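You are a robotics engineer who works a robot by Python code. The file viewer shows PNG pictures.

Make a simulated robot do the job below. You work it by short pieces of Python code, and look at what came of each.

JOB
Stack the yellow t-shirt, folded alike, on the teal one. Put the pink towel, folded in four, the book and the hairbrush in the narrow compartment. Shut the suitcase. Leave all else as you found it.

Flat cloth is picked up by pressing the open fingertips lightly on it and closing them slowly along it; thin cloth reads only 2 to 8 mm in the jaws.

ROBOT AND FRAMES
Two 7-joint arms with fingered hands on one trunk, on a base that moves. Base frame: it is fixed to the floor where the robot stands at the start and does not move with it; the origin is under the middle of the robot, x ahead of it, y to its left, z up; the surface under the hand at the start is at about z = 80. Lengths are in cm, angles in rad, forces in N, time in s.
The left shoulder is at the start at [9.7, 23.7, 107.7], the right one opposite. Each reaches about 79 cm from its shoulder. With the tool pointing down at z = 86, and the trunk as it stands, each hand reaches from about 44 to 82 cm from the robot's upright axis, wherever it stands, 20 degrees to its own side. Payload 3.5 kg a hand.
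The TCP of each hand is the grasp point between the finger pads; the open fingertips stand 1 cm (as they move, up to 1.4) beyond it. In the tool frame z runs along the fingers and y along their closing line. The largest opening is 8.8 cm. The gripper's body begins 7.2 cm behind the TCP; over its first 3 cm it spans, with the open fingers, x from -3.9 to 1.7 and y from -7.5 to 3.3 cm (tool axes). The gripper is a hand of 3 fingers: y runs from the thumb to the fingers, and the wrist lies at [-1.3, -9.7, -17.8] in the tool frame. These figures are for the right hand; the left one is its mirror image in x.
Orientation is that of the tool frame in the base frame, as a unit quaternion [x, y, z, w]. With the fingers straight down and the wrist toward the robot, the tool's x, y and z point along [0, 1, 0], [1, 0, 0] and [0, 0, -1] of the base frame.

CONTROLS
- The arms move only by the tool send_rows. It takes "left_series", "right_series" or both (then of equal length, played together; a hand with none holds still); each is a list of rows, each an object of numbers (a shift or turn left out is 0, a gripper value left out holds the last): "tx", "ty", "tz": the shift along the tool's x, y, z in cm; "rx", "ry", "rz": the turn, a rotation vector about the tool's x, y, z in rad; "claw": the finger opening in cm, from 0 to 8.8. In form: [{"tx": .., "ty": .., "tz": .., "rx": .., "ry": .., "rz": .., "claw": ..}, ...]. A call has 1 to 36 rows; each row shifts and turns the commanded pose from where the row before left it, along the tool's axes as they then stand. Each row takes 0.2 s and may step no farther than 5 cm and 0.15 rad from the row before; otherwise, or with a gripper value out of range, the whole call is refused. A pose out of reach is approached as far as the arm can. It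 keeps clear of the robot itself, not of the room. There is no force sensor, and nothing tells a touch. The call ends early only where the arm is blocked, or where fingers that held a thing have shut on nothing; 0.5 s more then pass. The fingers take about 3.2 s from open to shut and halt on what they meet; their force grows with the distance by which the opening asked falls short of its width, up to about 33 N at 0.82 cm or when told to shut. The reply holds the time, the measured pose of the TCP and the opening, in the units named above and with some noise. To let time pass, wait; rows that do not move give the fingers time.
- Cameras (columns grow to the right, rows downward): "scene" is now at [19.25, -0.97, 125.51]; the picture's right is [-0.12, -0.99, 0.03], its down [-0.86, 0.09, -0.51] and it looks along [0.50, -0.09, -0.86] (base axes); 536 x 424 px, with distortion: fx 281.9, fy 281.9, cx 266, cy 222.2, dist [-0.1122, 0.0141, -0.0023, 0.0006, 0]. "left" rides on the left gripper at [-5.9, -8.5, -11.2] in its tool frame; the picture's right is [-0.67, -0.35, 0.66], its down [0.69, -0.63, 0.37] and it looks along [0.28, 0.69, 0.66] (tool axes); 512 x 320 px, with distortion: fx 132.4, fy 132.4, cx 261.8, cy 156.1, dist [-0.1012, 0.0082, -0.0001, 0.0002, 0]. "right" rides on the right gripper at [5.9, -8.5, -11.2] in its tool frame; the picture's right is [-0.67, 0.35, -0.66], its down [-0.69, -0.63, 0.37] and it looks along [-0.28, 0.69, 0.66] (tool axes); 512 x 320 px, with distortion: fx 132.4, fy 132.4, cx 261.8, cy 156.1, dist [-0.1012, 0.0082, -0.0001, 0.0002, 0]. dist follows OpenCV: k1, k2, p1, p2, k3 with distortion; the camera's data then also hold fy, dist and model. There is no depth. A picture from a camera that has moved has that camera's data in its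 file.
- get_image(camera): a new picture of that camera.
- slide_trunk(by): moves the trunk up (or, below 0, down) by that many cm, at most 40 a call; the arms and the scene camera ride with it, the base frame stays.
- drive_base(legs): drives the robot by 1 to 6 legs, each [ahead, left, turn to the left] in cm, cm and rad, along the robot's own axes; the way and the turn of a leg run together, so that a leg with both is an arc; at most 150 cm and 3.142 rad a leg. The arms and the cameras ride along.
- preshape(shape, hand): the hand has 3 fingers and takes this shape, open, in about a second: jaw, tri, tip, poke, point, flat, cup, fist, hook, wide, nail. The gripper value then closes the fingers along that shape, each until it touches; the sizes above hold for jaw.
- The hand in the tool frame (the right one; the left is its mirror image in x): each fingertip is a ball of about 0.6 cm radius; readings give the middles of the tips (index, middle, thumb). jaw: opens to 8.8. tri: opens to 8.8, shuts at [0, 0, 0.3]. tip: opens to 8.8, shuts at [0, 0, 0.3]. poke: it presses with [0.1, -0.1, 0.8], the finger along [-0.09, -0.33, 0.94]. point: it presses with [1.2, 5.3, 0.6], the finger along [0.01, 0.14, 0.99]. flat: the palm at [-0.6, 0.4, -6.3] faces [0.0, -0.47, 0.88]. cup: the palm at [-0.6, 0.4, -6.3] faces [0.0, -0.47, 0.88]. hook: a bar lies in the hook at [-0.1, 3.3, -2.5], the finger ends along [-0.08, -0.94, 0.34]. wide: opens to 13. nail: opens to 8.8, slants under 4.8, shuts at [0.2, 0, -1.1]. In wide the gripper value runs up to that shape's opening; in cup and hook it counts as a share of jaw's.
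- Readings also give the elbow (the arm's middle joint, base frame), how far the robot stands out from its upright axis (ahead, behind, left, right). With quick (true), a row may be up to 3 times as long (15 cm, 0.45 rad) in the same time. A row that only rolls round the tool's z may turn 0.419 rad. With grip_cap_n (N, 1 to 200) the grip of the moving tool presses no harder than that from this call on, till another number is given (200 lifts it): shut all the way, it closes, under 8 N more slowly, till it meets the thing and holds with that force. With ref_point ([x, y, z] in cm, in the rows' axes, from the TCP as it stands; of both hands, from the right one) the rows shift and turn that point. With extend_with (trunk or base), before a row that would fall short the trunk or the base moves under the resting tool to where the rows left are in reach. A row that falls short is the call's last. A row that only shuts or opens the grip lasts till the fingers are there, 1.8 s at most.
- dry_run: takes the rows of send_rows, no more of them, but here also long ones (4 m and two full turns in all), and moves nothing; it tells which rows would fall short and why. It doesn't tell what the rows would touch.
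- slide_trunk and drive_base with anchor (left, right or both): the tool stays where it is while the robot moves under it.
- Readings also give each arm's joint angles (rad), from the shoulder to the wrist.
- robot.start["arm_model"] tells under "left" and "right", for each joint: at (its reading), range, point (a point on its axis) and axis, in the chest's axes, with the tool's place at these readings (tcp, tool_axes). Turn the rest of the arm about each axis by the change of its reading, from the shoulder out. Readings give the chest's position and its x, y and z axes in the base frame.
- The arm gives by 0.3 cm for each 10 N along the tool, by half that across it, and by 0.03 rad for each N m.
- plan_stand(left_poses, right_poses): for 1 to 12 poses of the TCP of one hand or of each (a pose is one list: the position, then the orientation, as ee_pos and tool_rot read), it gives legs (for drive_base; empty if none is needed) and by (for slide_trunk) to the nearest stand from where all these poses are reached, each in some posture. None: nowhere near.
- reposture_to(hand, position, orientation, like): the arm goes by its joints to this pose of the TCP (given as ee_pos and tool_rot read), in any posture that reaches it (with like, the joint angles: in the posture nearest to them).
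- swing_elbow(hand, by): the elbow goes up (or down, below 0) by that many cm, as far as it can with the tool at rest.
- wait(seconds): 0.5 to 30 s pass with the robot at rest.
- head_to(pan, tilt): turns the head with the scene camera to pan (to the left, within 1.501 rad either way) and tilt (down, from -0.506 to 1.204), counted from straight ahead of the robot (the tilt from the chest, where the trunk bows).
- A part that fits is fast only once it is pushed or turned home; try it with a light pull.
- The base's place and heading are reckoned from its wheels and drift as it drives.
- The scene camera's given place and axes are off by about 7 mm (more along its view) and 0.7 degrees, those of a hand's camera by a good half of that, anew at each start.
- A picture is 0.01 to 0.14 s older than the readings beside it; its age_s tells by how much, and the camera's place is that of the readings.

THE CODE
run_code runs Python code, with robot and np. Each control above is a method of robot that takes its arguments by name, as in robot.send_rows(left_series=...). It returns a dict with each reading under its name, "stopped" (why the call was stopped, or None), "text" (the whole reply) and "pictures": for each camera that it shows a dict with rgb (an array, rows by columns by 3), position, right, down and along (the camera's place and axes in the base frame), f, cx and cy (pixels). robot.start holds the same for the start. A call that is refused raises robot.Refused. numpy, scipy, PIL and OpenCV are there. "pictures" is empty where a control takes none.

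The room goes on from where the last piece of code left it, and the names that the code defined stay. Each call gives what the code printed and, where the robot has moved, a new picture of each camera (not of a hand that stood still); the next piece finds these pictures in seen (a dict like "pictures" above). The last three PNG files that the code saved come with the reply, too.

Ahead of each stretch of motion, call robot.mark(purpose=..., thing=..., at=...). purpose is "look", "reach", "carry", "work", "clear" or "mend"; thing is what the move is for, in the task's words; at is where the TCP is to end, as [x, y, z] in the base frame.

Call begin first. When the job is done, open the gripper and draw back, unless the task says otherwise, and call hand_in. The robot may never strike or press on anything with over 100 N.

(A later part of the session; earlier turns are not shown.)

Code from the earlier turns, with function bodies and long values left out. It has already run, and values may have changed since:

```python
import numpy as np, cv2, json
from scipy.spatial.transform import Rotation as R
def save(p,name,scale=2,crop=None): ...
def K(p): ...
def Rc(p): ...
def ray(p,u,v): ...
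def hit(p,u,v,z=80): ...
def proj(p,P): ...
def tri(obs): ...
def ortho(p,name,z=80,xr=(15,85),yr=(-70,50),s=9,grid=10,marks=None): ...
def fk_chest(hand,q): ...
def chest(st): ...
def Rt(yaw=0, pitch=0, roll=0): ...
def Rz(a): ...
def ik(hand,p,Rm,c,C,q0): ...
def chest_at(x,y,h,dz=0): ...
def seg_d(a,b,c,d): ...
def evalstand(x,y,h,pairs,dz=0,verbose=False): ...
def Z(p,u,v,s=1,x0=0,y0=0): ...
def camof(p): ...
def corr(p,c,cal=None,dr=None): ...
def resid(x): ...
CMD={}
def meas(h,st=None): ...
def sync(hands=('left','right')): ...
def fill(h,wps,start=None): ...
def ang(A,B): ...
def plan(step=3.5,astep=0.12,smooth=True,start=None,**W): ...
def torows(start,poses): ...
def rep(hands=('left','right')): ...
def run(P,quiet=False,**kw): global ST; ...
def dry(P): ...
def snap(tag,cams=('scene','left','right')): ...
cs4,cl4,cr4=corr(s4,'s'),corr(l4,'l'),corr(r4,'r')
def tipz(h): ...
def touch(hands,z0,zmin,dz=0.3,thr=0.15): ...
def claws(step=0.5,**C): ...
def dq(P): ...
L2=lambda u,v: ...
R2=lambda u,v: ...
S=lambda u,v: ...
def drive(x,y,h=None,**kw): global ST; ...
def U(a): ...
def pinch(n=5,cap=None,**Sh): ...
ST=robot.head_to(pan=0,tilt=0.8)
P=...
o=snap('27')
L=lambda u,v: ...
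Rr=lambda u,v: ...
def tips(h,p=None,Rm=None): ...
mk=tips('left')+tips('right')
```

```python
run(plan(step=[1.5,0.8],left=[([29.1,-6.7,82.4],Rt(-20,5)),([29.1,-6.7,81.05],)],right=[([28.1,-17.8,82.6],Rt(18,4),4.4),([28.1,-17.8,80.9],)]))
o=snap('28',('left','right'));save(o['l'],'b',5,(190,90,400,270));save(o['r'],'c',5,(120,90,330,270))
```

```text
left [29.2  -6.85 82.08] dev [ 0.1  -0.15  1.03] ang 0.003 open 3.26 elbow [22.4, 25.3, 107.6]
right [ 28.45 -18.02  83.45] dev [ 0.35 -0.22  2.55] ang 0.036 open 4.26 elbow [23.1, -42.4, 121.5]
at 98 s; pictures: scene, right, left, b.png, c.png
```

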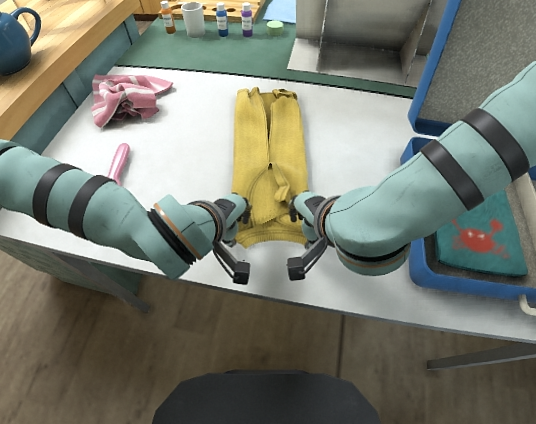

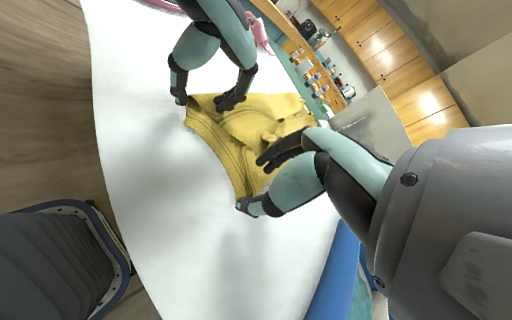

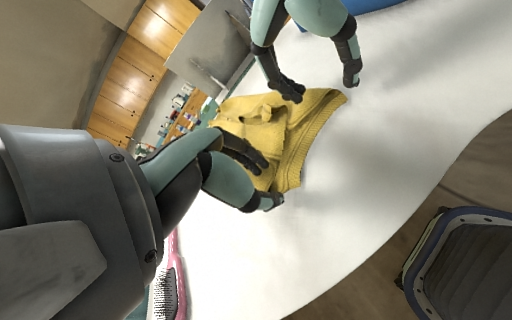

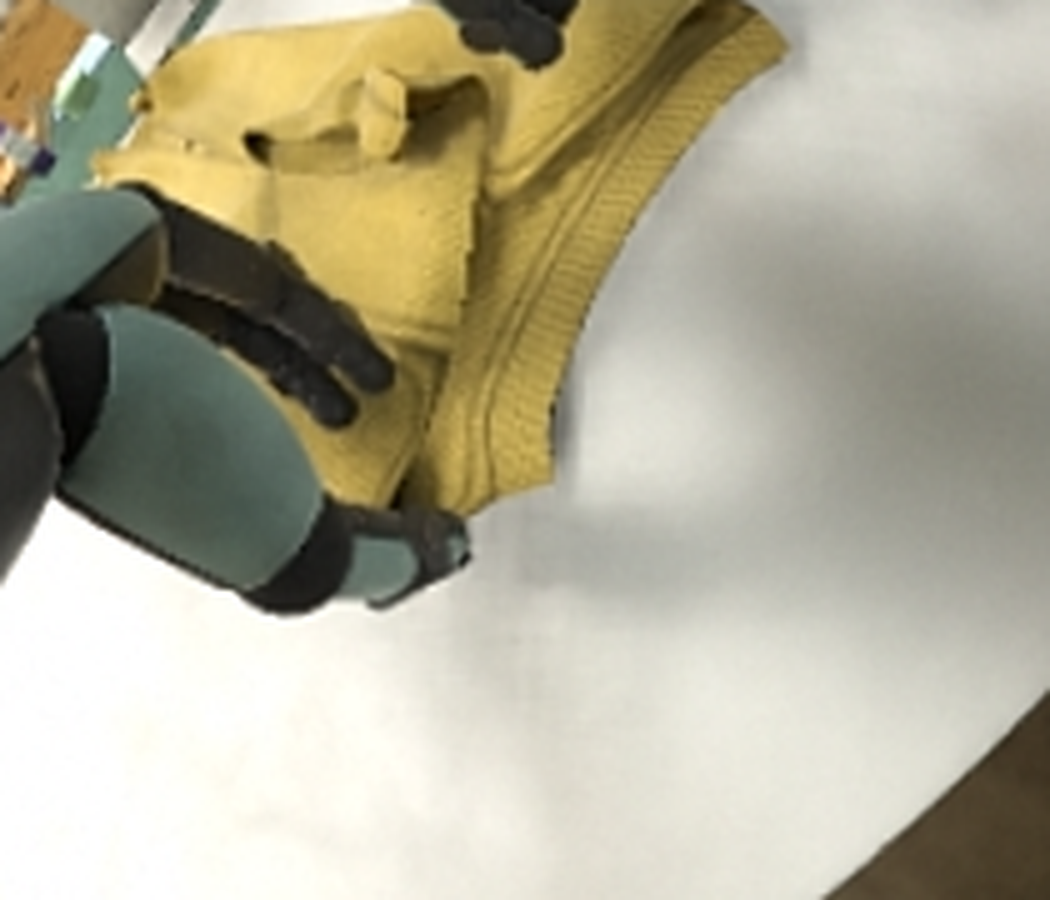

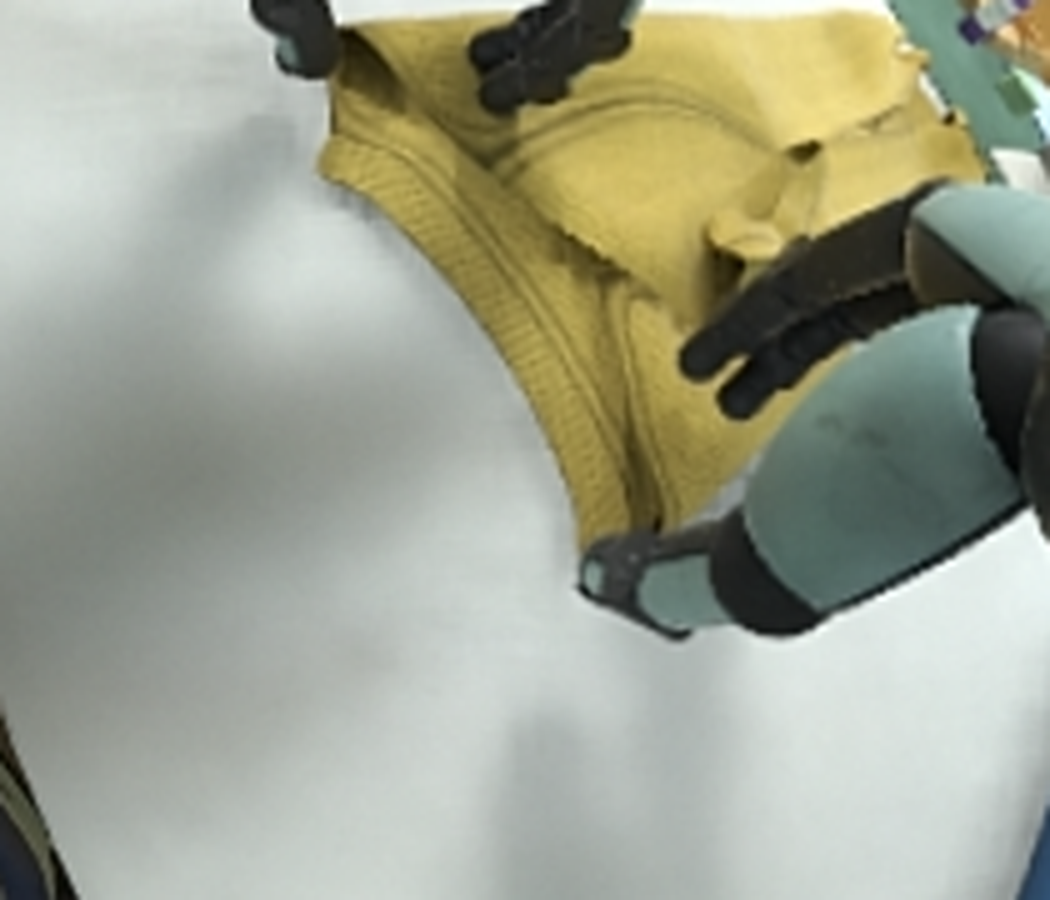

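```python
print(ST['text']);print(ST.keys())
```

```text
clock: 97.5
left_ee_pos: [29.2, -6.85, 82.08]
left_tool_rot: [0.818, 0.574, 0.026, 0.036]
left_opening: 3.26
left_shape: jaw
left_fingertips: [[-0.53, 2.21, 0.31], [0.86, 2.18, 0.31], [-0.02, -2.27, 0.25]]
left_joint angles: [1.606, 0.906, -1.599, 2.349, 0.986, -1.548, 2.131]
left_elbow: [22.4, 25.3, 107.6]
right_ee_pos: [28.45, -18.02, 83.45]
right_tool_rot: [0.582, 0.813, 0.016, 0.009]
right_opening: 4.26
right_shape: jaw
right_fingertips: [[0.5, 2.73, 0.4], [-1.04, 2.82, 0.34], [0.05, -2.79, 0.29]]
right_joint angles: [2.187, 0.796, -2.142, 2.377, -2.868, 1.183, -1.312]
right_elbow: [23.1, -42.4, 121.5]
right hand out of reach, approached as far as the arm can: row 2 (row 2: joint 5 at its end (1 is at the shoulder); short by 1.1 cm and 0.035 rad)
left joints allow a turn about the tool's z of: [1.047, -0.524]
right joints allow a turn about the tool's z of: [5.585, -3.142]
trunk travel left (down, up): [-16.0, 29.4]
robot x, y, heading: [-14.28, -12.78, 0.009]
stands out: [49.0, 26.0, 44.0, 38.0]
chest position: [-9.88, -12.35, 107.87]
chest axes: [[0.9731, 0.0115, -0.23], [-0.0118, 0.9999, 0.0001], [0.2299, 0.0027, 0.9732]]
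head pan, tilt: [-0.002, 0.798]
dict_keys(['stopped', 'text', 'clock', 'left_ee_pos', 'left_tool_rot', 'left_opening', 'left_shape', 'left_fingertips', 'left_joint angles', 'left_elbow', 'right_ee_pos', 'right_tool_rot', 'right_opening', 'right_shape', 'right_fingertips', 'right_joint angles', 'right_elbow', 'right hand out of reach, approached as far as the arm can', "left joints allow a turn about the tool's z of", "right joints allow a turn about the tool's z of", 'trunk travel left (down, up)', 'robot x, y, heading', 'stands out', 'chest position', 'chest axes', 'head pan, tilt', 'pictures'])
at 98 s; pictures: none, as the robot has not moved
```

```python
def run(P,quiet=False,**kw):
    global ST
    n=len(next(iter(P.values())))
    for i in range(0,n,36):
        r=robot.send_rows(**{h+'_series':torows(CMD[h],P[h][i:i+36]) for h in P},**kw);ST=r
        for h in P: CMD[h]=P[h][i:i+36][-1]
        sh=[k+': '+str(r[k]) for k in r if 'out of reach' in k or 'short' in k]
        if r['stopped'] or sh:
            print('STOPPED',r['stopped'],sh);rep(P.keys());sync(P.keys());return False
    if not quiet: rep(P.keys())
    return True
def go(P,**kw):
    t=dq(P)
    if 'every row is in reach' not in t: print('NOT RUN:',t);return False
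    return run(P,**kw)
sync()
r=robot.dry_run(left_series=[{}],right_series=[{}]);print(r['text']);print(np.round(tips('left'),1),np.round(tips('right'),1))
for yw,pt in ((18,0),(25,0),(25,4),(10,4),(30,4)):
    print(yw,pt,dq(plan(step=[1.5,0.8],right=[([28.1,-17.8,82.4],Rt(yw,pt)),([28.1,-17.8,80.9],),([33,-17.9,90],),([42,-17.6,96],)])))
```

```text
every row is in reach
left fingertips at the last pose, as now bent (base frame): [[31.1, -8.1, 81.9], [31.6, -6.8, 81.9], [27.1, -6.1, 81.5]]
right fingertips at the last pose, as now bent (base frame): [[30.8, -16.7, 83.2], [31.4, -18.1, 83.3], [25.8, -18.9, 83.1]]
[[31.1 -8.1 82. ]
 [31.6 -6.8 82. ]
 [27.1 -6.1 81.6]] [[ 30.9 -16.7  83.2]
 [ 31.5 -18.1  83.2]
 [ 25.8 -18.9  83.1]]
Traceback (most recent call last):
  File "code58", line 20, in <module>
    print(yw,pt,dq(plan(step=[1.5,0.8],right=[([28.1,-17.8,82.4],Rt(yw,pt)),([28.1,-17.8,80.9],),([33,-17.9,90],),([42,-17.6,96],)])))
                   ~~~~^^^^^^^^^^^^^^^^^^^^^^^^^^^^^^^^^^^^^^^^^^^^^^^^^^^^^^^^^^^^^^^^^^^^^^^^^^^^^^^^^^^^^^^^^^^^^^^^^^^^^^^^^^^^^
  File "code12", line 20, in plan
    steps=np.broadcast_to(step,n-1)
ValueError: operands could not be broadcast together with remapped shapes [original->remapped]: (2,)  and requested shape (4,)
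at 98 s; pictures: scene
```

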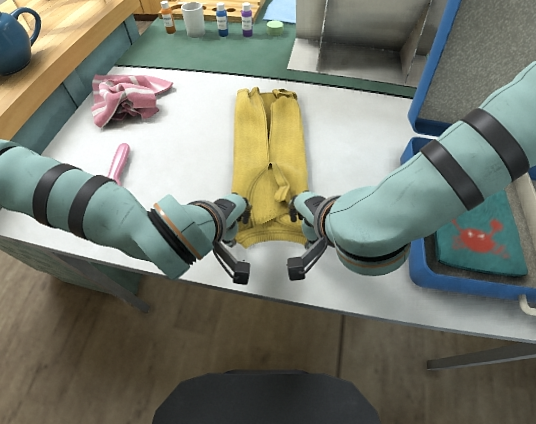

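```python
for yw,pt in ((18,0),(25,0),(25,4),(10,4),(30,4)):
    print(yw,pt,dq(plan(step=[1.5,0.8,2,2],right=[([28.1,-17.8,82.4],Rt(yw,pt)),([28.1,-17.8,80.9],),([33,-17.9,90],),([42,-17.6,96],)])))
```

```text
18 0 every row is in reach
25 0 right hand would fall short: row 3 (row 3: joint 5 at its end (1 is at the shoulder); short by 0.3 cm and 0.0 rad; another posture of the arm reaches the last pose; with extend_with the robot looks for a place from which the rows are in reach)
25 4 right hand would fall short: row 1, 2, 3 (row 1: joint 5 at its end (1 is at the shoulder); short by 1.1 cm and 0.105 rad; another posture of the arm reaches the last pose; with extend_with the robot looks for a place from which the rows are in reach)
10 4 right hand would fall short: row 1, 2, 3 (row 1: joint 5 at its end (1 is at the shoulder); short by 0.8 cm and 0.087 rad; another posture of the arm reaches the last pose; with extend_with the robot looks for a place from which the rows are in reach)
30 4 right hand would fall short: row 1, 2, 3 (row 1: joint 5 at its end (1 is at the shoulder); short by 0.6 cm and 0.105 rad; another posture of the arm reaches the last pose; with extend_with the robot looks for a place from which the rows are in reach)
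at 98 s; pictures: scene
```

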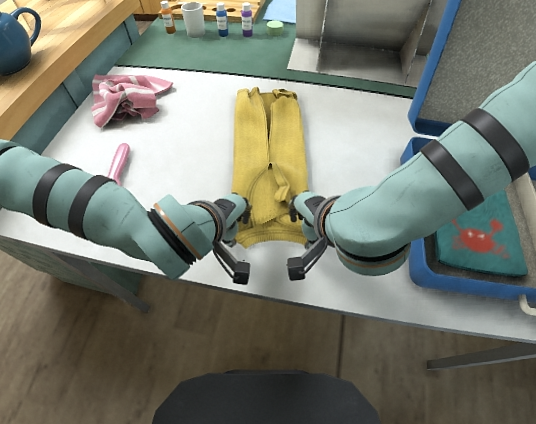

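```python
ST=robot.swing_elbow(hand='right',by=-10);rep();print(ST['right_joint angles'])
go(plan(step=[1.5,0.8],left=[([29.1,-6.7,81.6],Rt(-20,5)),([29.1,-6.7,81.05],)],right=[([28.1,-17.8,82.2],Rt(18,3),4.4),([28.1,-17.8,80.95],)]))
o=snap('28',('left','right'));save(o['l'],'b',5,(190,90,400,270));save(o['r'],'c',5,(120,90,330,270))
```

```text
left [29.21 -6.87 82.02] dev [ 0.01 -0.02 -0.06] ang 0.002 open 3.26 elbow [22.2, 25.3, 107.7]
right [ 28.42 -18.04  83.45] dev [-0.03 -0.02  0.  ] ang 0.000 open 4.31 elbow [23.2, -43.1, 120.7]
[2.129, 0.81, -2.103, 2.367, -2.878, 1.215, -1.363]
NOT RUN: right hand would fall short: row 1, 2, 3 (row 1: joint 5 at its end (1 is at the shoulder); short by 1.2 cm and 0.017 rad; another posture of the arm reaches the last pose; with extend_with the robot looks for a place from which the rows are in reach)
at 98 s; pictures: scene, b.png, c.png
```

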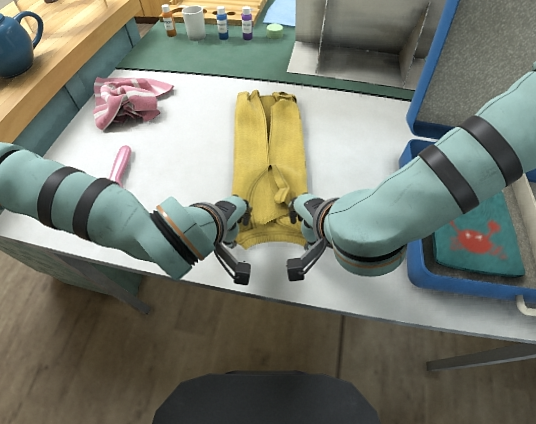

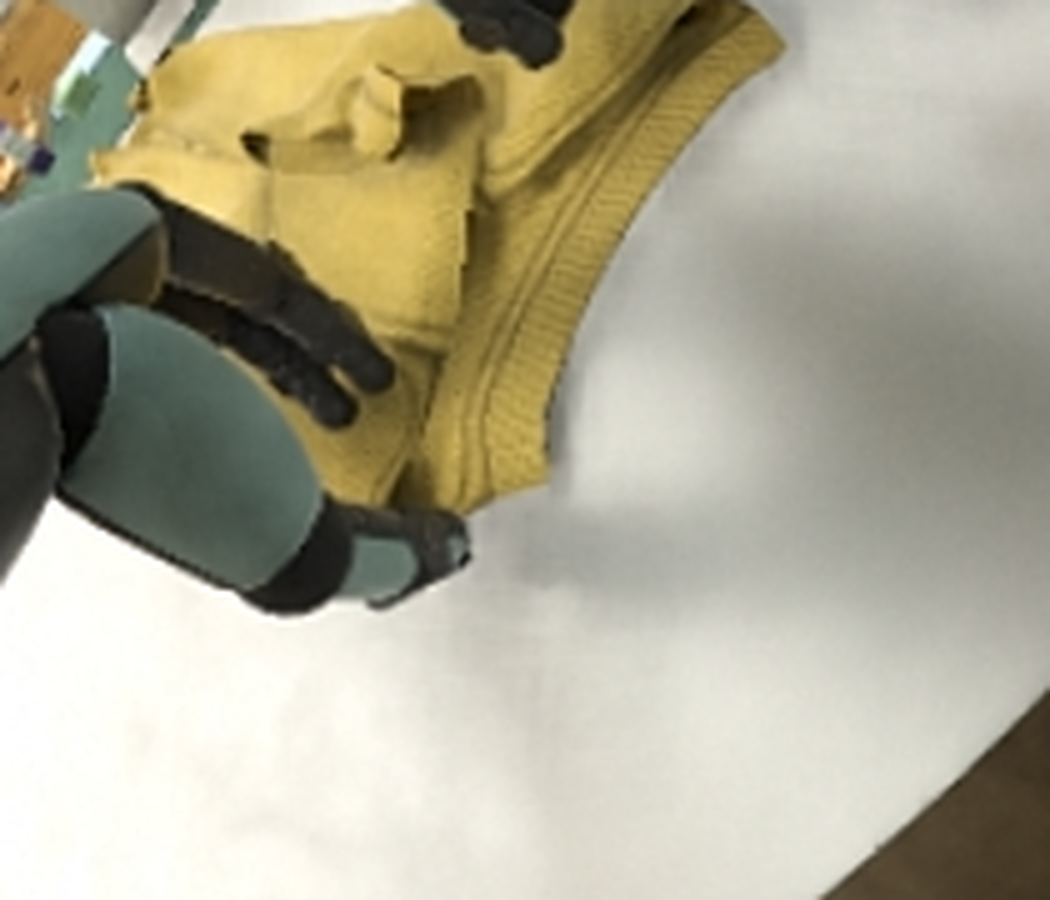

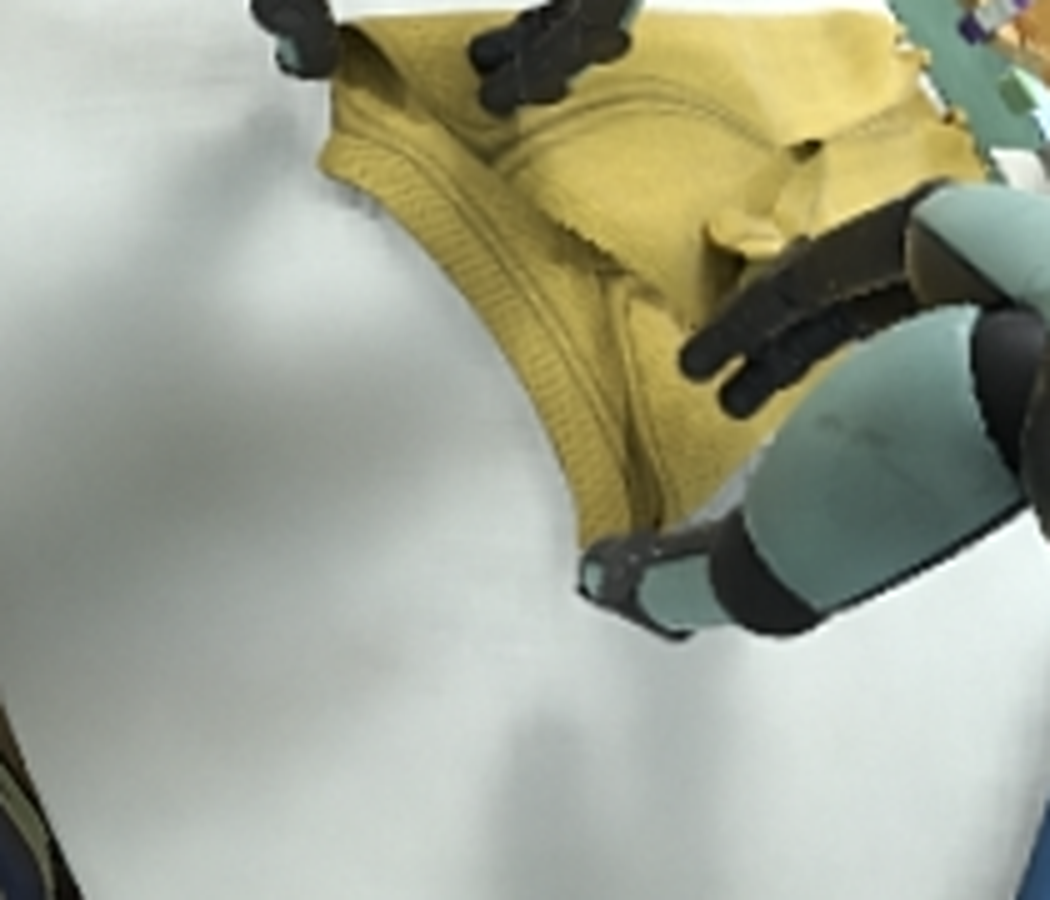

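```python
for pt in (0,-1.5,-3):
    P=plan(step=[1.5,0.8],left=[([29.1,-6.7,81.6],Rt(-20,5)),([29.1,-6.7,81.05],)],right=[([28.1,-17.8,82.4],Rt(18,pt),4.4),([28.1,-17.8,81.0],)])
    if go(P): break
o=snap('28',('left','right'));save(o['l'],'b',5,(190,90,400,270));save(o['r'],'c',5,(120,90,330,270))
```

```text
left [29.08 -6.68 81.21] dev [-0.02  0.02  0.16] ang 0.003 open 3.32 elbow [22.2, 25.4, 107.0]
right [ 28.17 -17.82  81.25] dev [ 0.07 -0.02  0.25] ang 0.010 open 4.34 elbow [24.0, -41.2, 120.0]
at 99 s; pictures: scene, right, left, b.png, c.png
```

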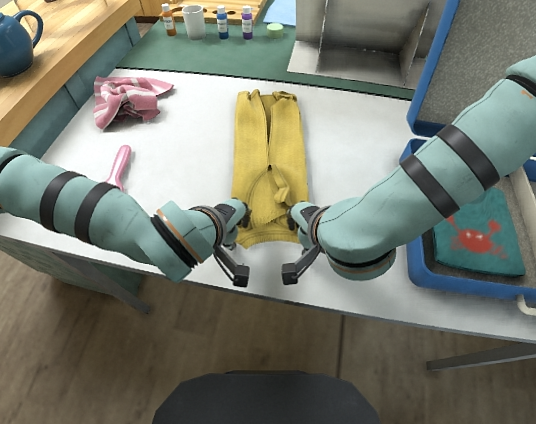

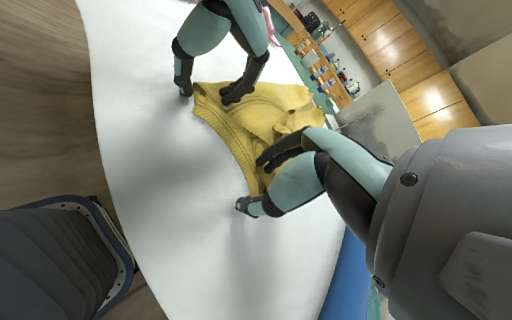

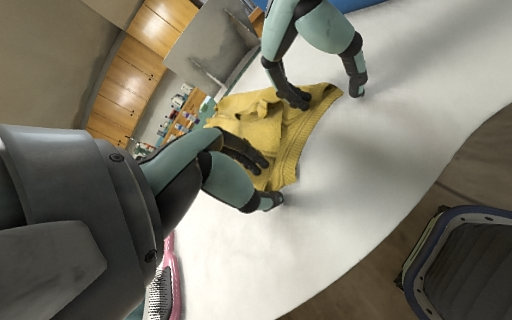

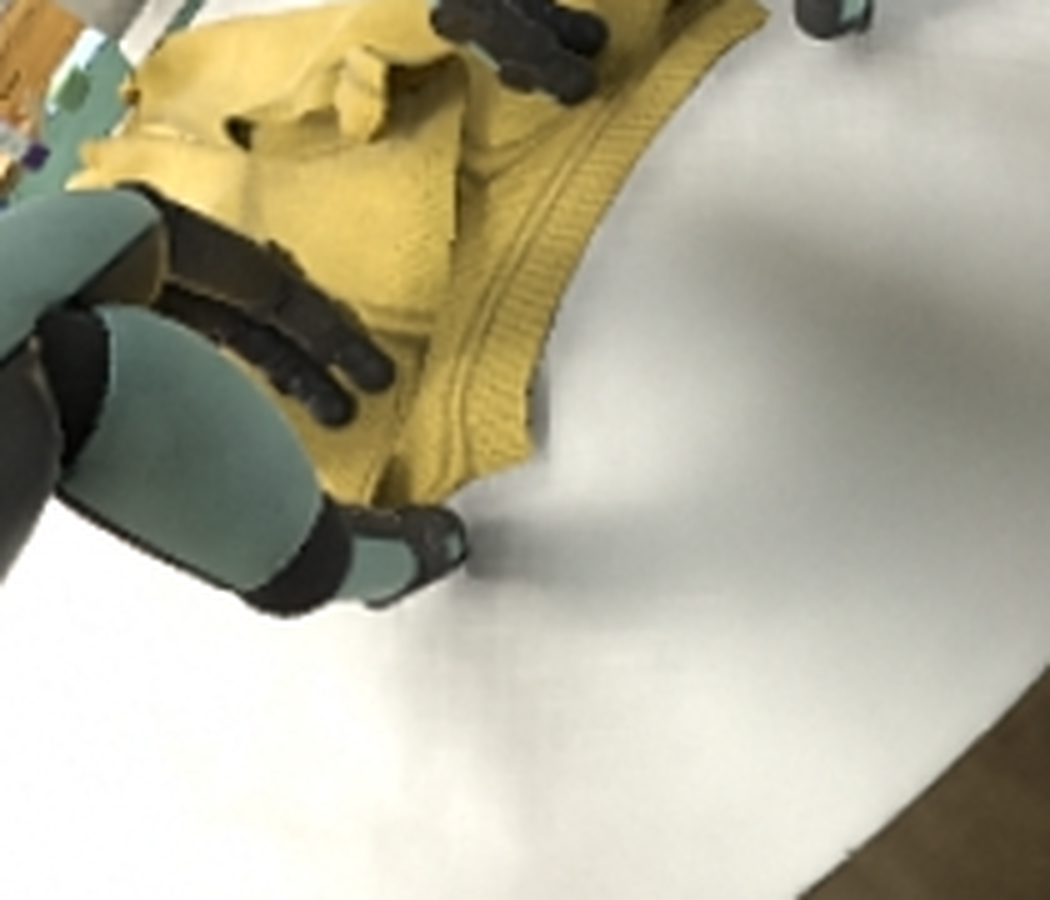

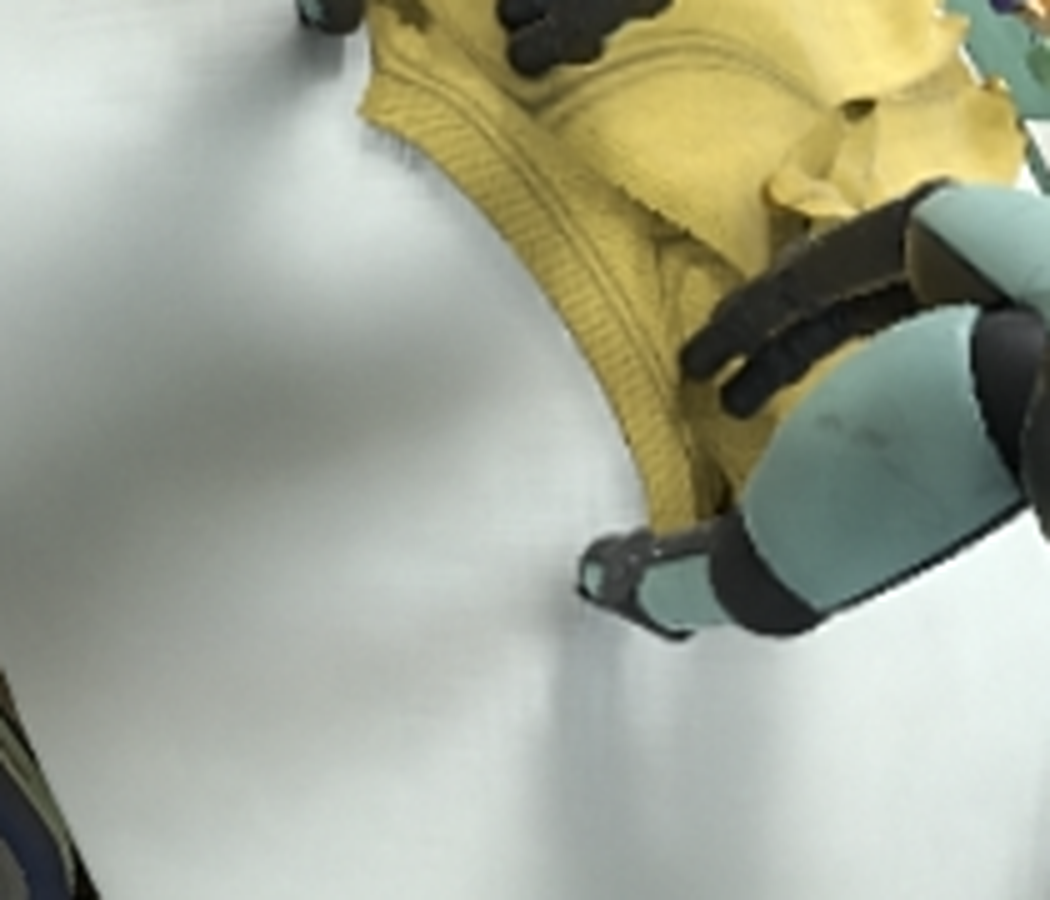

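```python
robot.mark(purpose="work",thing="yellow t-shirt",at=[66,-17,85])
pinch(9,15,left=0.9*U(-20),right=1.4*U(18))
if min(ST['left_opening'],ST['right_opening'])>0.1:
    go(plan(step=2,left=[([31,-6.9,85],),([35,-6.8,91],Rt(-20,0))],right=[([30.8,-17.5,85],),([35,-17.5,91],Rt(18,0))]))
o=snap('29');save(o['s'],'a',4,(160,60,400,300));save(o['l'],'b',4,(190,60,450,300));save(o['r'],'c',4,(100,60,360,300))
```

```text
left [29.96 -7.01 81.13] dev [ 0.01 -0.    0.08] ang 0.003 open 0.46 elbow [22.5, 25.2, 106.9]
right [ 29.54 -17.28  81.3 ] dev [0.11 0.09 0.3 ] ang 0.007 open 0.0 elbow [23.9, -40.4, 120.6]
at 102 s; pictures: scene, right, left, a.png, b.png, c.png
```

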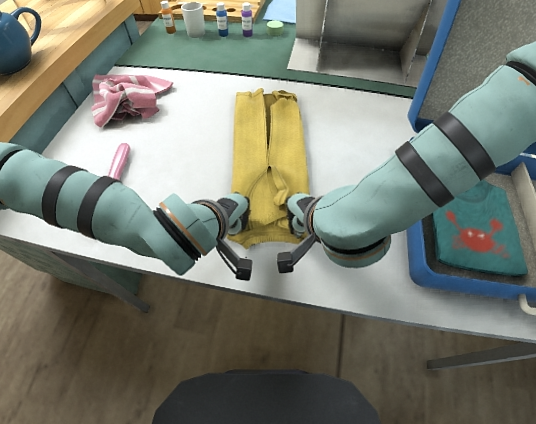

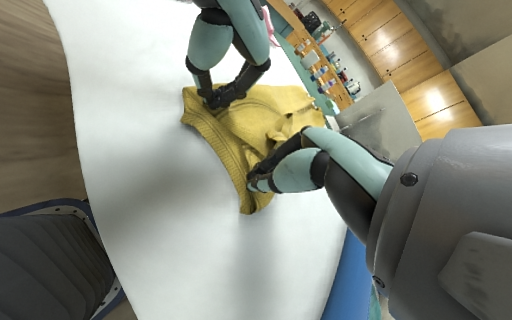

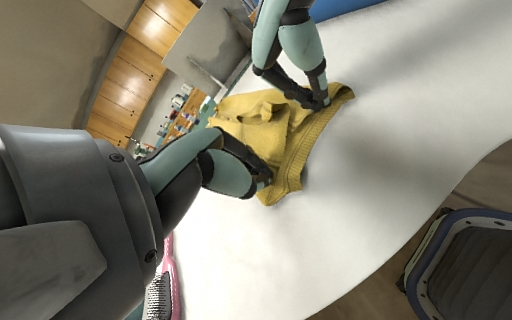

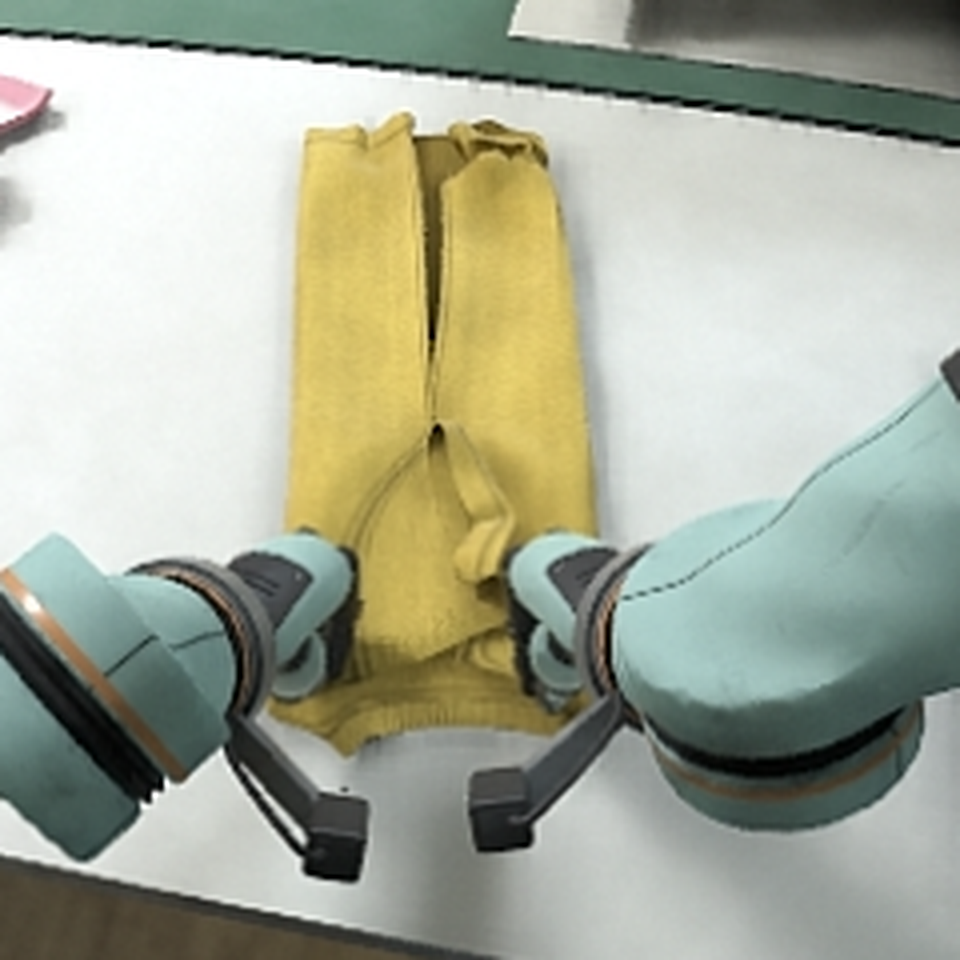

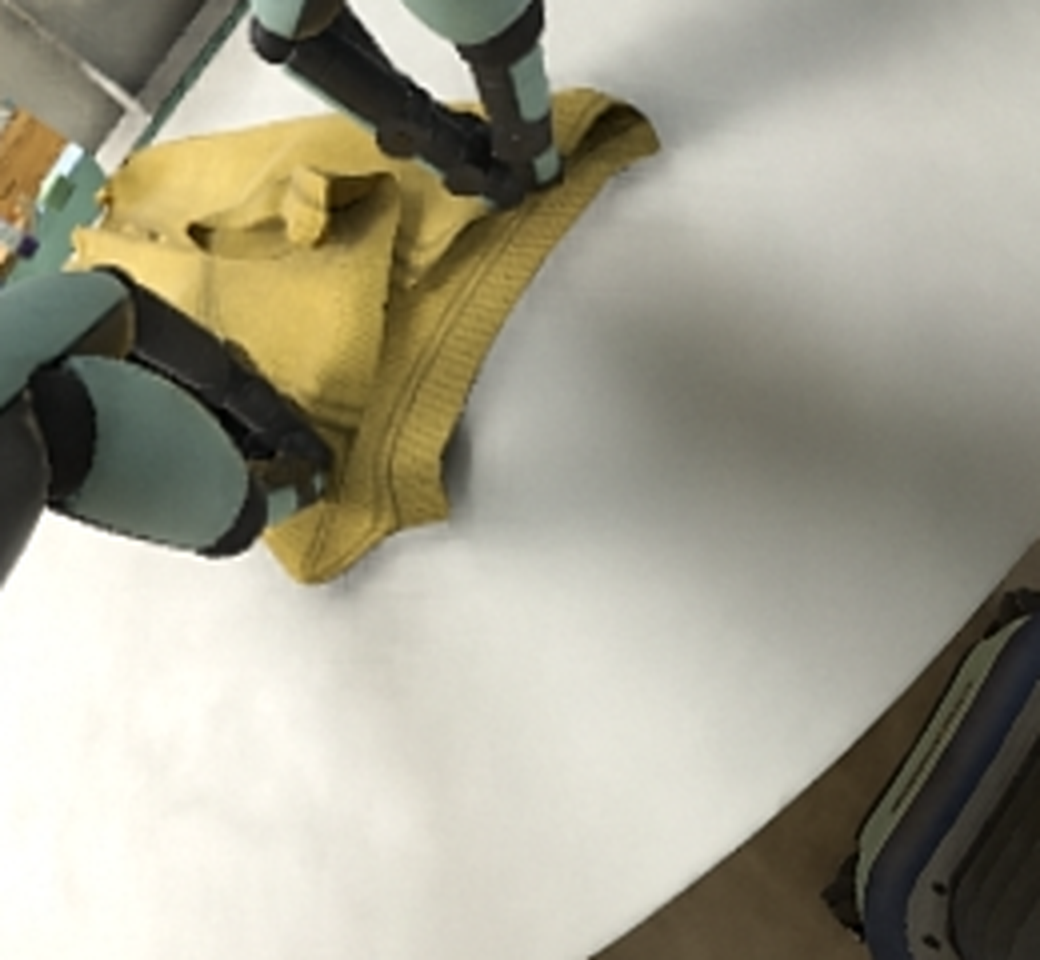

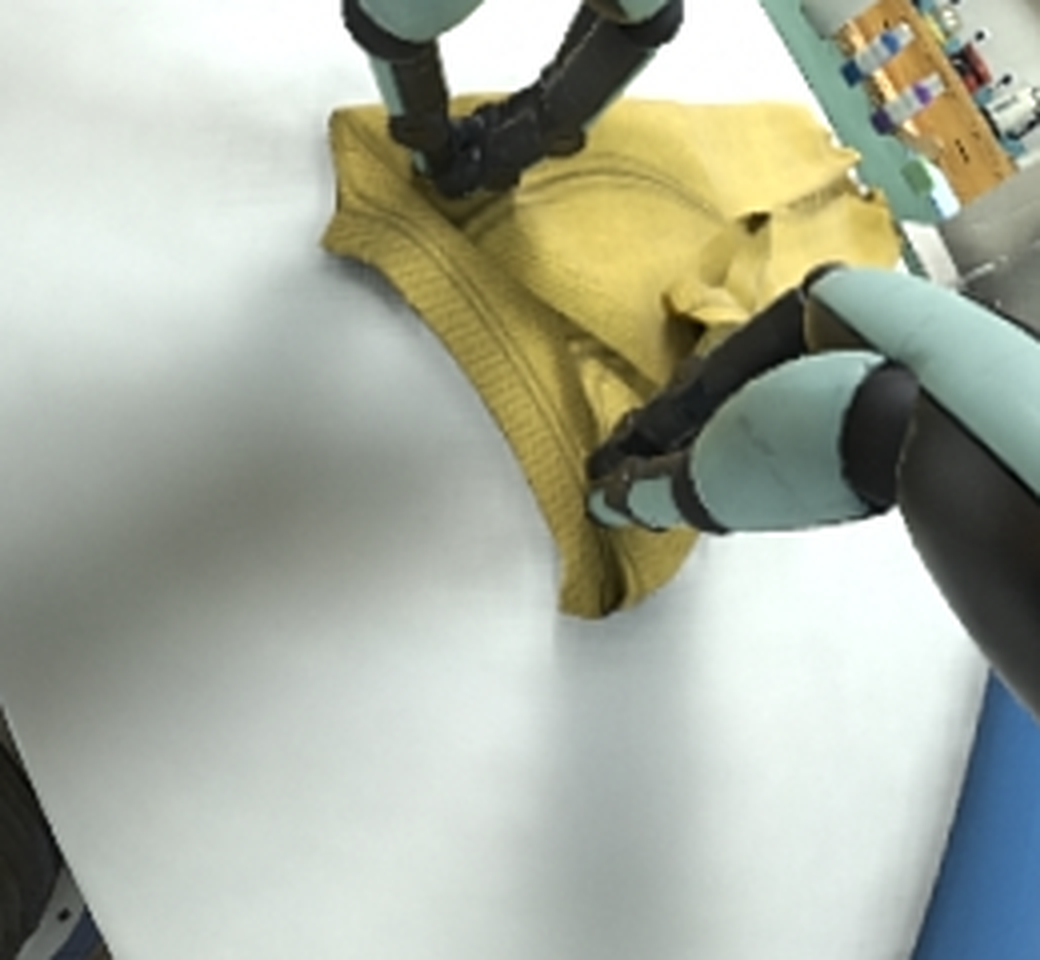

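```python
for d in (0,3,6):
  for yw,pt,rl in ((18,7,0),(18,7,10),(18,7,-8),(5,7,10)):
    print(d,yw,pt,rl,dq(plan(step=1.5,right=[([28.6+d,-17.8,84],Rt(yw,pt,rl)),([28.6+d,-17.8,80.8],),([33+d,-17.9,90],),([42+d,-17.6,96],Rt(yw))]))[:90])
ortho(o['l'],'a',z=80.6,xr=(22,40),yr=(-24,0),s=40,grid=2);ortho(o['r'],'b',z=80.6,xr=(22,40),yr=(-24,0),s=40,grid=2)
```

```text
0 18 7 0 right hand would fall short: row 1, 2, 3, 4 (row 1: joint 5 at its end (1 is at the should
0 18 7 10 right hand would fall short: row 1, 2, 3, 4 (row 1: joint 5 at its end (1 is at the should
0 18 7 -8 right hand would fall short: row 3, 4 (row 3: joint 5 at its end (1 is at the shoulder); s
0 5 7 10 right hand would fall short: row 1, 2, 3, 4, 5 (row 1: joint 5 at its end (1 is at the sho
3 18 7 0 right hand would fall short: row 2, 4, 5 (row 2: joint 5 at its end (1 is at the shoulder)
3 18 7 10 right hand would fall short: row 2, 4, 5 (row 2: joint 5 at its end (1 is at the shoulder)
3 18 7 -8 right hand would fall short: row 4, 5 (row 4: joint 5 at its end (1 is at the shoulder); s
3 5 7 10 right hand would fall short: row 2, 3, 4, 5 (row 2: joint 5 at its end (1 is at the should
6 18 7 0 right hand would fall short: row 5, 6 (row 5: joint 5 at its end (1 is at the shoulder); s
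6 18 7 10 right hand would fall short: row 5, 6 (row 5: joint 5 at its end (1 is at the shoulder); s
6 18 7 -8 right hand would fall short: row 6 (row 6: joint 5 at its end (1 is at the shoulder); shor
6 5 7 10 right hand would fall short: row 4, 5, 6 (row 4: joint 5 at its end (1 is at the shoulder)
at 102 s; pictures: scene, a.png, b.png
```

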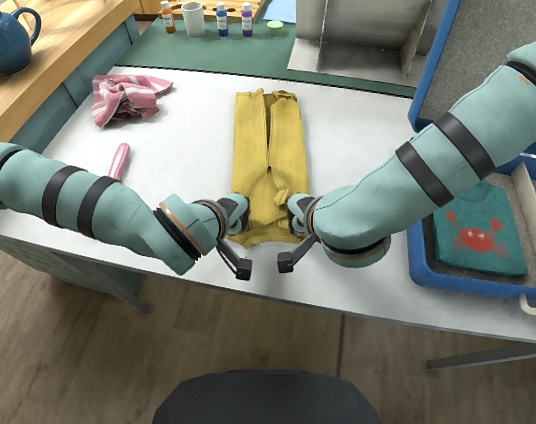

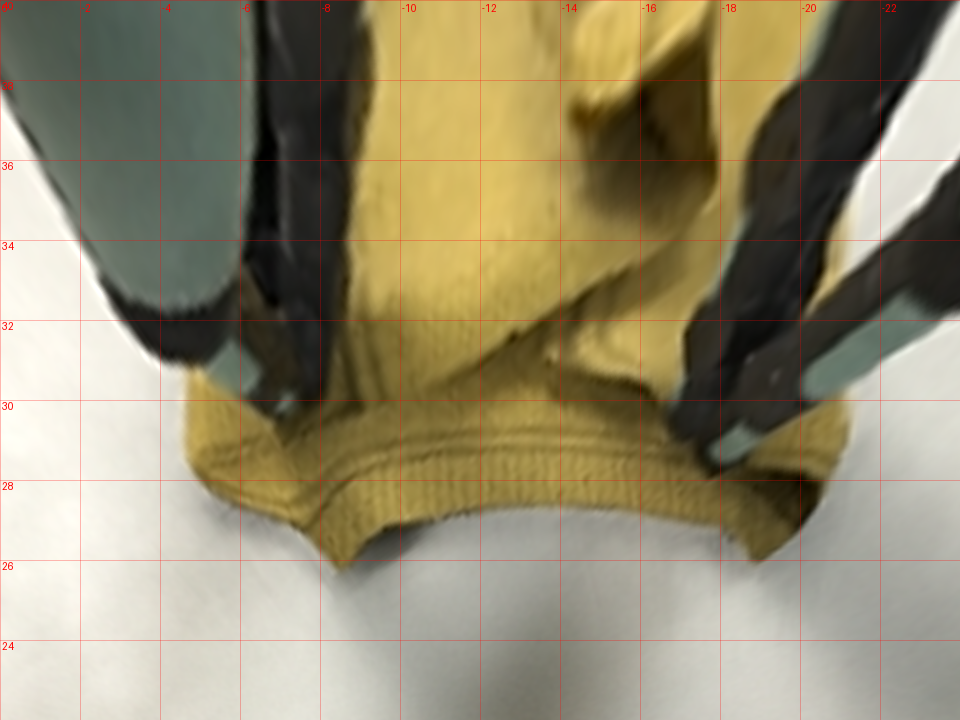

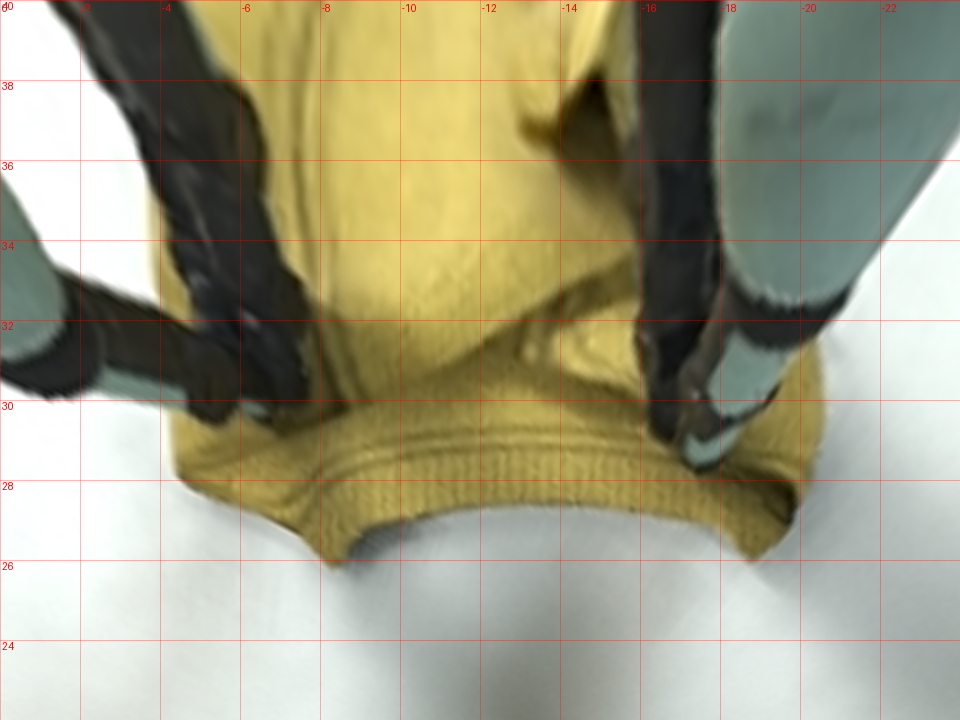

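```python
robot.mark(purpose="mend",thing="yellow t-shirt",at=[33,-23,97])
QLg=np.array(ST['left_joint angles'])
run(plan(step=0.5,left=[([29.9,-7,81.8],None,1.8)],right=[([29.5,-17.4,81.8],None,1.2)]),quiet=True)
go(plan(step=[1.5,3],left=[([29.6,-6.8,84],None,2.6),([29,-6.6,85],None,3.0)],right=[([30,-18,85],None,2),([34,-25,97],Rt(15),3.0)]))
c,C=chest(ST);q0=np.array(ST['right_joint angles'])
q1,e,_=ik('right',[33,-23,97],Rt(18),c,C,QLg);print(np.round(q0,2),np.round(q1,2),e)
for t in np.linspace(0,1,9):
    p,Rm,pts=fk_chest('right',q0+(q1-q0)*t);print(np.round(c+C@p),np.round((C@Rm)[:,2],1),np.round(c+C@(p+Rm@[5.9,-8.5,-11.2])),np.round(c+C@pts[3]))
```

```text
left [29.06 -6.68 84.91] dev [ 0.06 -0.08 -0.09] ang 0.006 open 3.1 elbow [22.1, 25.8, 110.1]
right [ 34.05 -25.05  96.97] dev [ 0.05 -0.05 -0.03] ang 0.004 open 3.02 elbow [13.6, -51.8, 128.2]
[ 2.52  1.21 -2.16  2.27 -2.13  0.93 -1.95] [ 1.87  1.24 -1.36  2.28  1.63 -1.45  1.7 ] 0.0019392573596761968
[ 34. -25.  97.] [ 0. -0. -1.] [ 24. -22. 108.] [ 14. -52. 128.]
[ 28. -17.  98.] [-0.3  0.6 -0.8] [ 25. -18. 113.] [ 15. -52. 127.]
[ 27. -11. 103.] [-0.3  0.9 -0.2] [ 29. -19. 116.] [ 15. -52. 126.]
[ 29.  -8. 109.] [0.1 1.  0.2] [ 33. -22. 115.] [ 16. -53. 124.]
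[ 34.  -9. 112.] [0.7 0.7 0.3] [ 33. -24. 111.] [ 17. -53. 123.]
[ 38. -13. 111.] [ 1.   0.3 -0. ] [ 30. -25. 107.] [ 17. -54. 122.]
[ 40. -17. 106.] [ 0.9  0.  -0.5] [ 26. -24. 105.] [ 18. -54. 120.]
[ 38. -20. 101.] [ 0.5 -0.1 -0.9] [ 24. -21. 106.] [ 18. -55. 119.]
[ 33. -23.  97.] [ 0. -0. -1.] [ 23. -20. 108.] [ 18. -55. 117.]
at 105 s; pictures: scene, right, left
```

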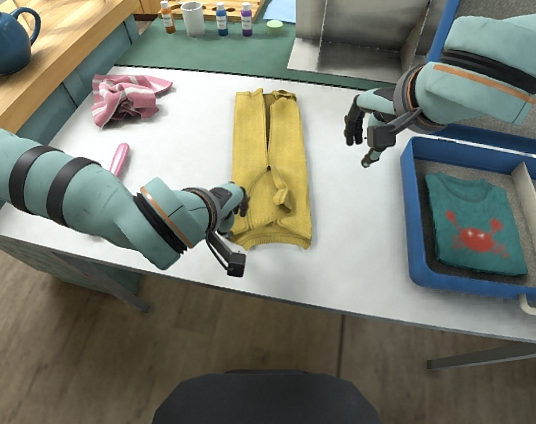

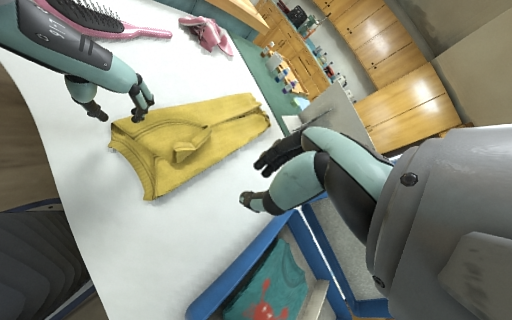

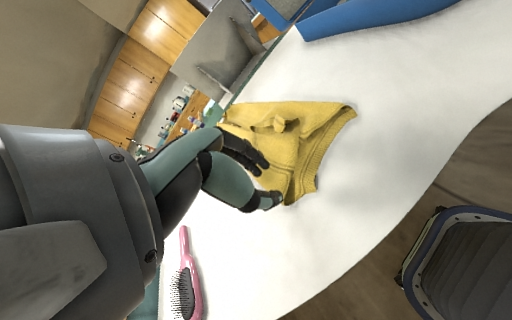

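```python
def quat(Rm): return [float(v) for v in R.from_matrix(Rm).as_quat()]
try:
    ST=robot.reposture_to(hand='right',position=[34,-26,97],orientation=quat(Rt(15)),like=[float(v) for v in q1]);sync(['right']);rep();print(ST['stopped'],ST['right_joint angles'])
except robot.Refused as e: print('refused',e)
o=snap('30')
ortho(o['l'],'a',z=80.6,xr=(22,40),yr=(-24,0),s=40,grid=2);ortho(o['s'],'b',z=80.6,xr=(22,40),yr=(-24,0),s=40,grid=2)
```

```text
left [29.03 -6.63 84.96] dev [ 0.03 -0.03 -0.04] ang 0.007 open 3.11 elbow [22.1, 25.8, 110.2]
right [ 34.   -26.01  97.01] dev [0. 0. 0.] ang 0.000 open 3.04 elbow [16.0, -57.0, 117.2]
None [1.836, 1.328, -1.34, 2.29, 1.635, -1.442, 1.662]
at 110 s; pictures: scene, right, a.png, b.png
```

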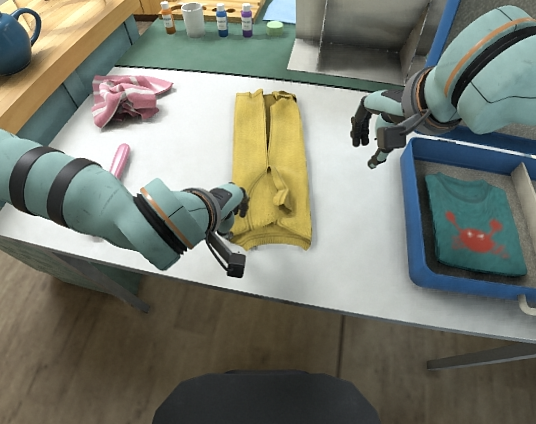

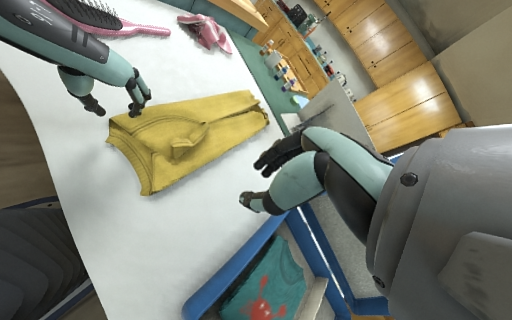

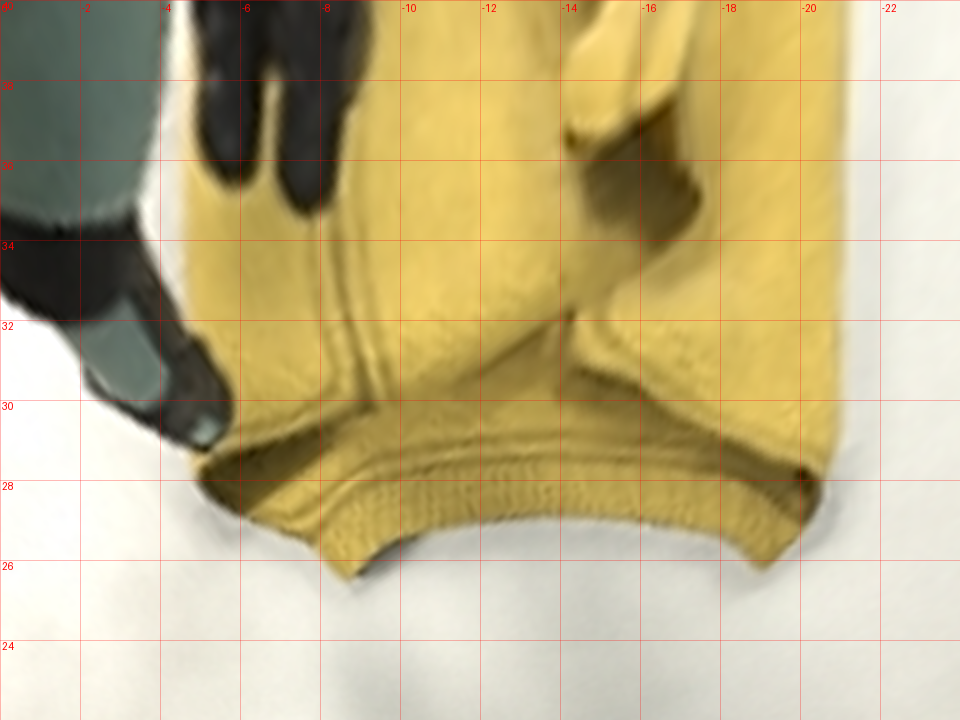

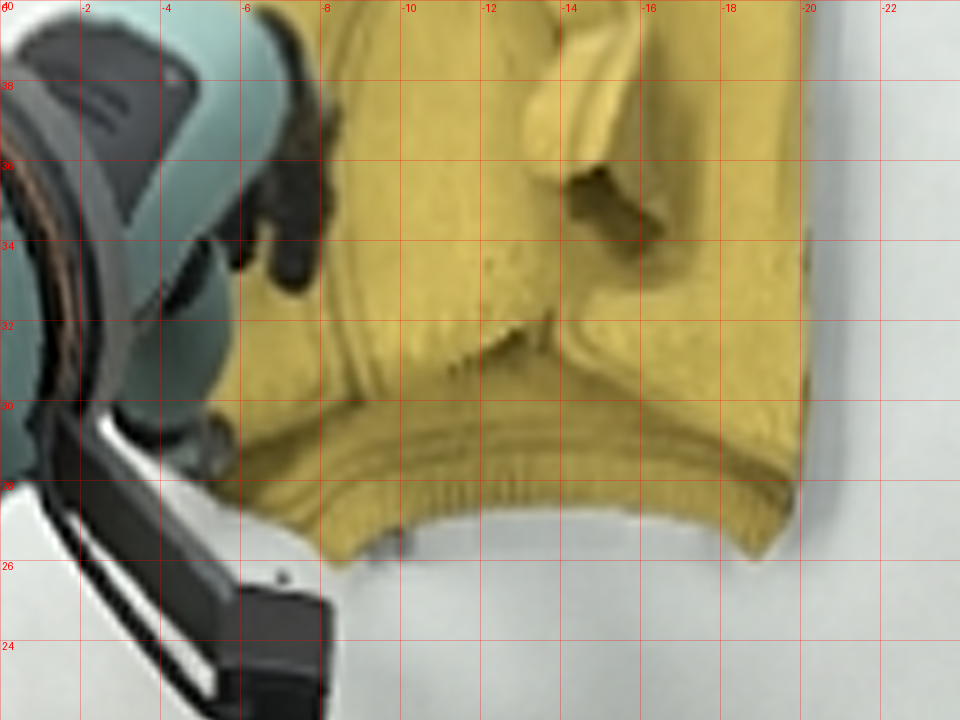

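```python
go(plan(step=[3,1.5,0.8],left=[([29.3,-7.2,85],Rt(-20,8)),([29.5,-7.5,82.4],Rt(-20,10)),([29.5,-7.5,80.8],)],right=[([29.5,-18.8,87],Rt(20,8)),([29.0,-18.1,82.4],Rt(20,10),3.1),([29.0,-18.1,80.8],)]))
print(tipz('left'),tipz('right'))
o=snap('31',('left','right'));save(o['l'],'b',5,(190,60,400,240));save(o['r'],'c',5,(120,60,330,240))
```

```text
left [29.29 -7.52 81.31] dev [-0.21 -0.02  0.51] ang 0.010 open 3.14 elbow [22.4, 25.0, 105.9]
right [ 28.77 -17.99  81.34] dev [-0.23  0.11  0.54] ang 0.004 open 3.1 elbow [22.1, -50.9, 104.59]
[80.76 80.82 80.25] [80.72 80.89 80.37]
at 112 s; pictures: scene, right, left, b.png, c.png
```

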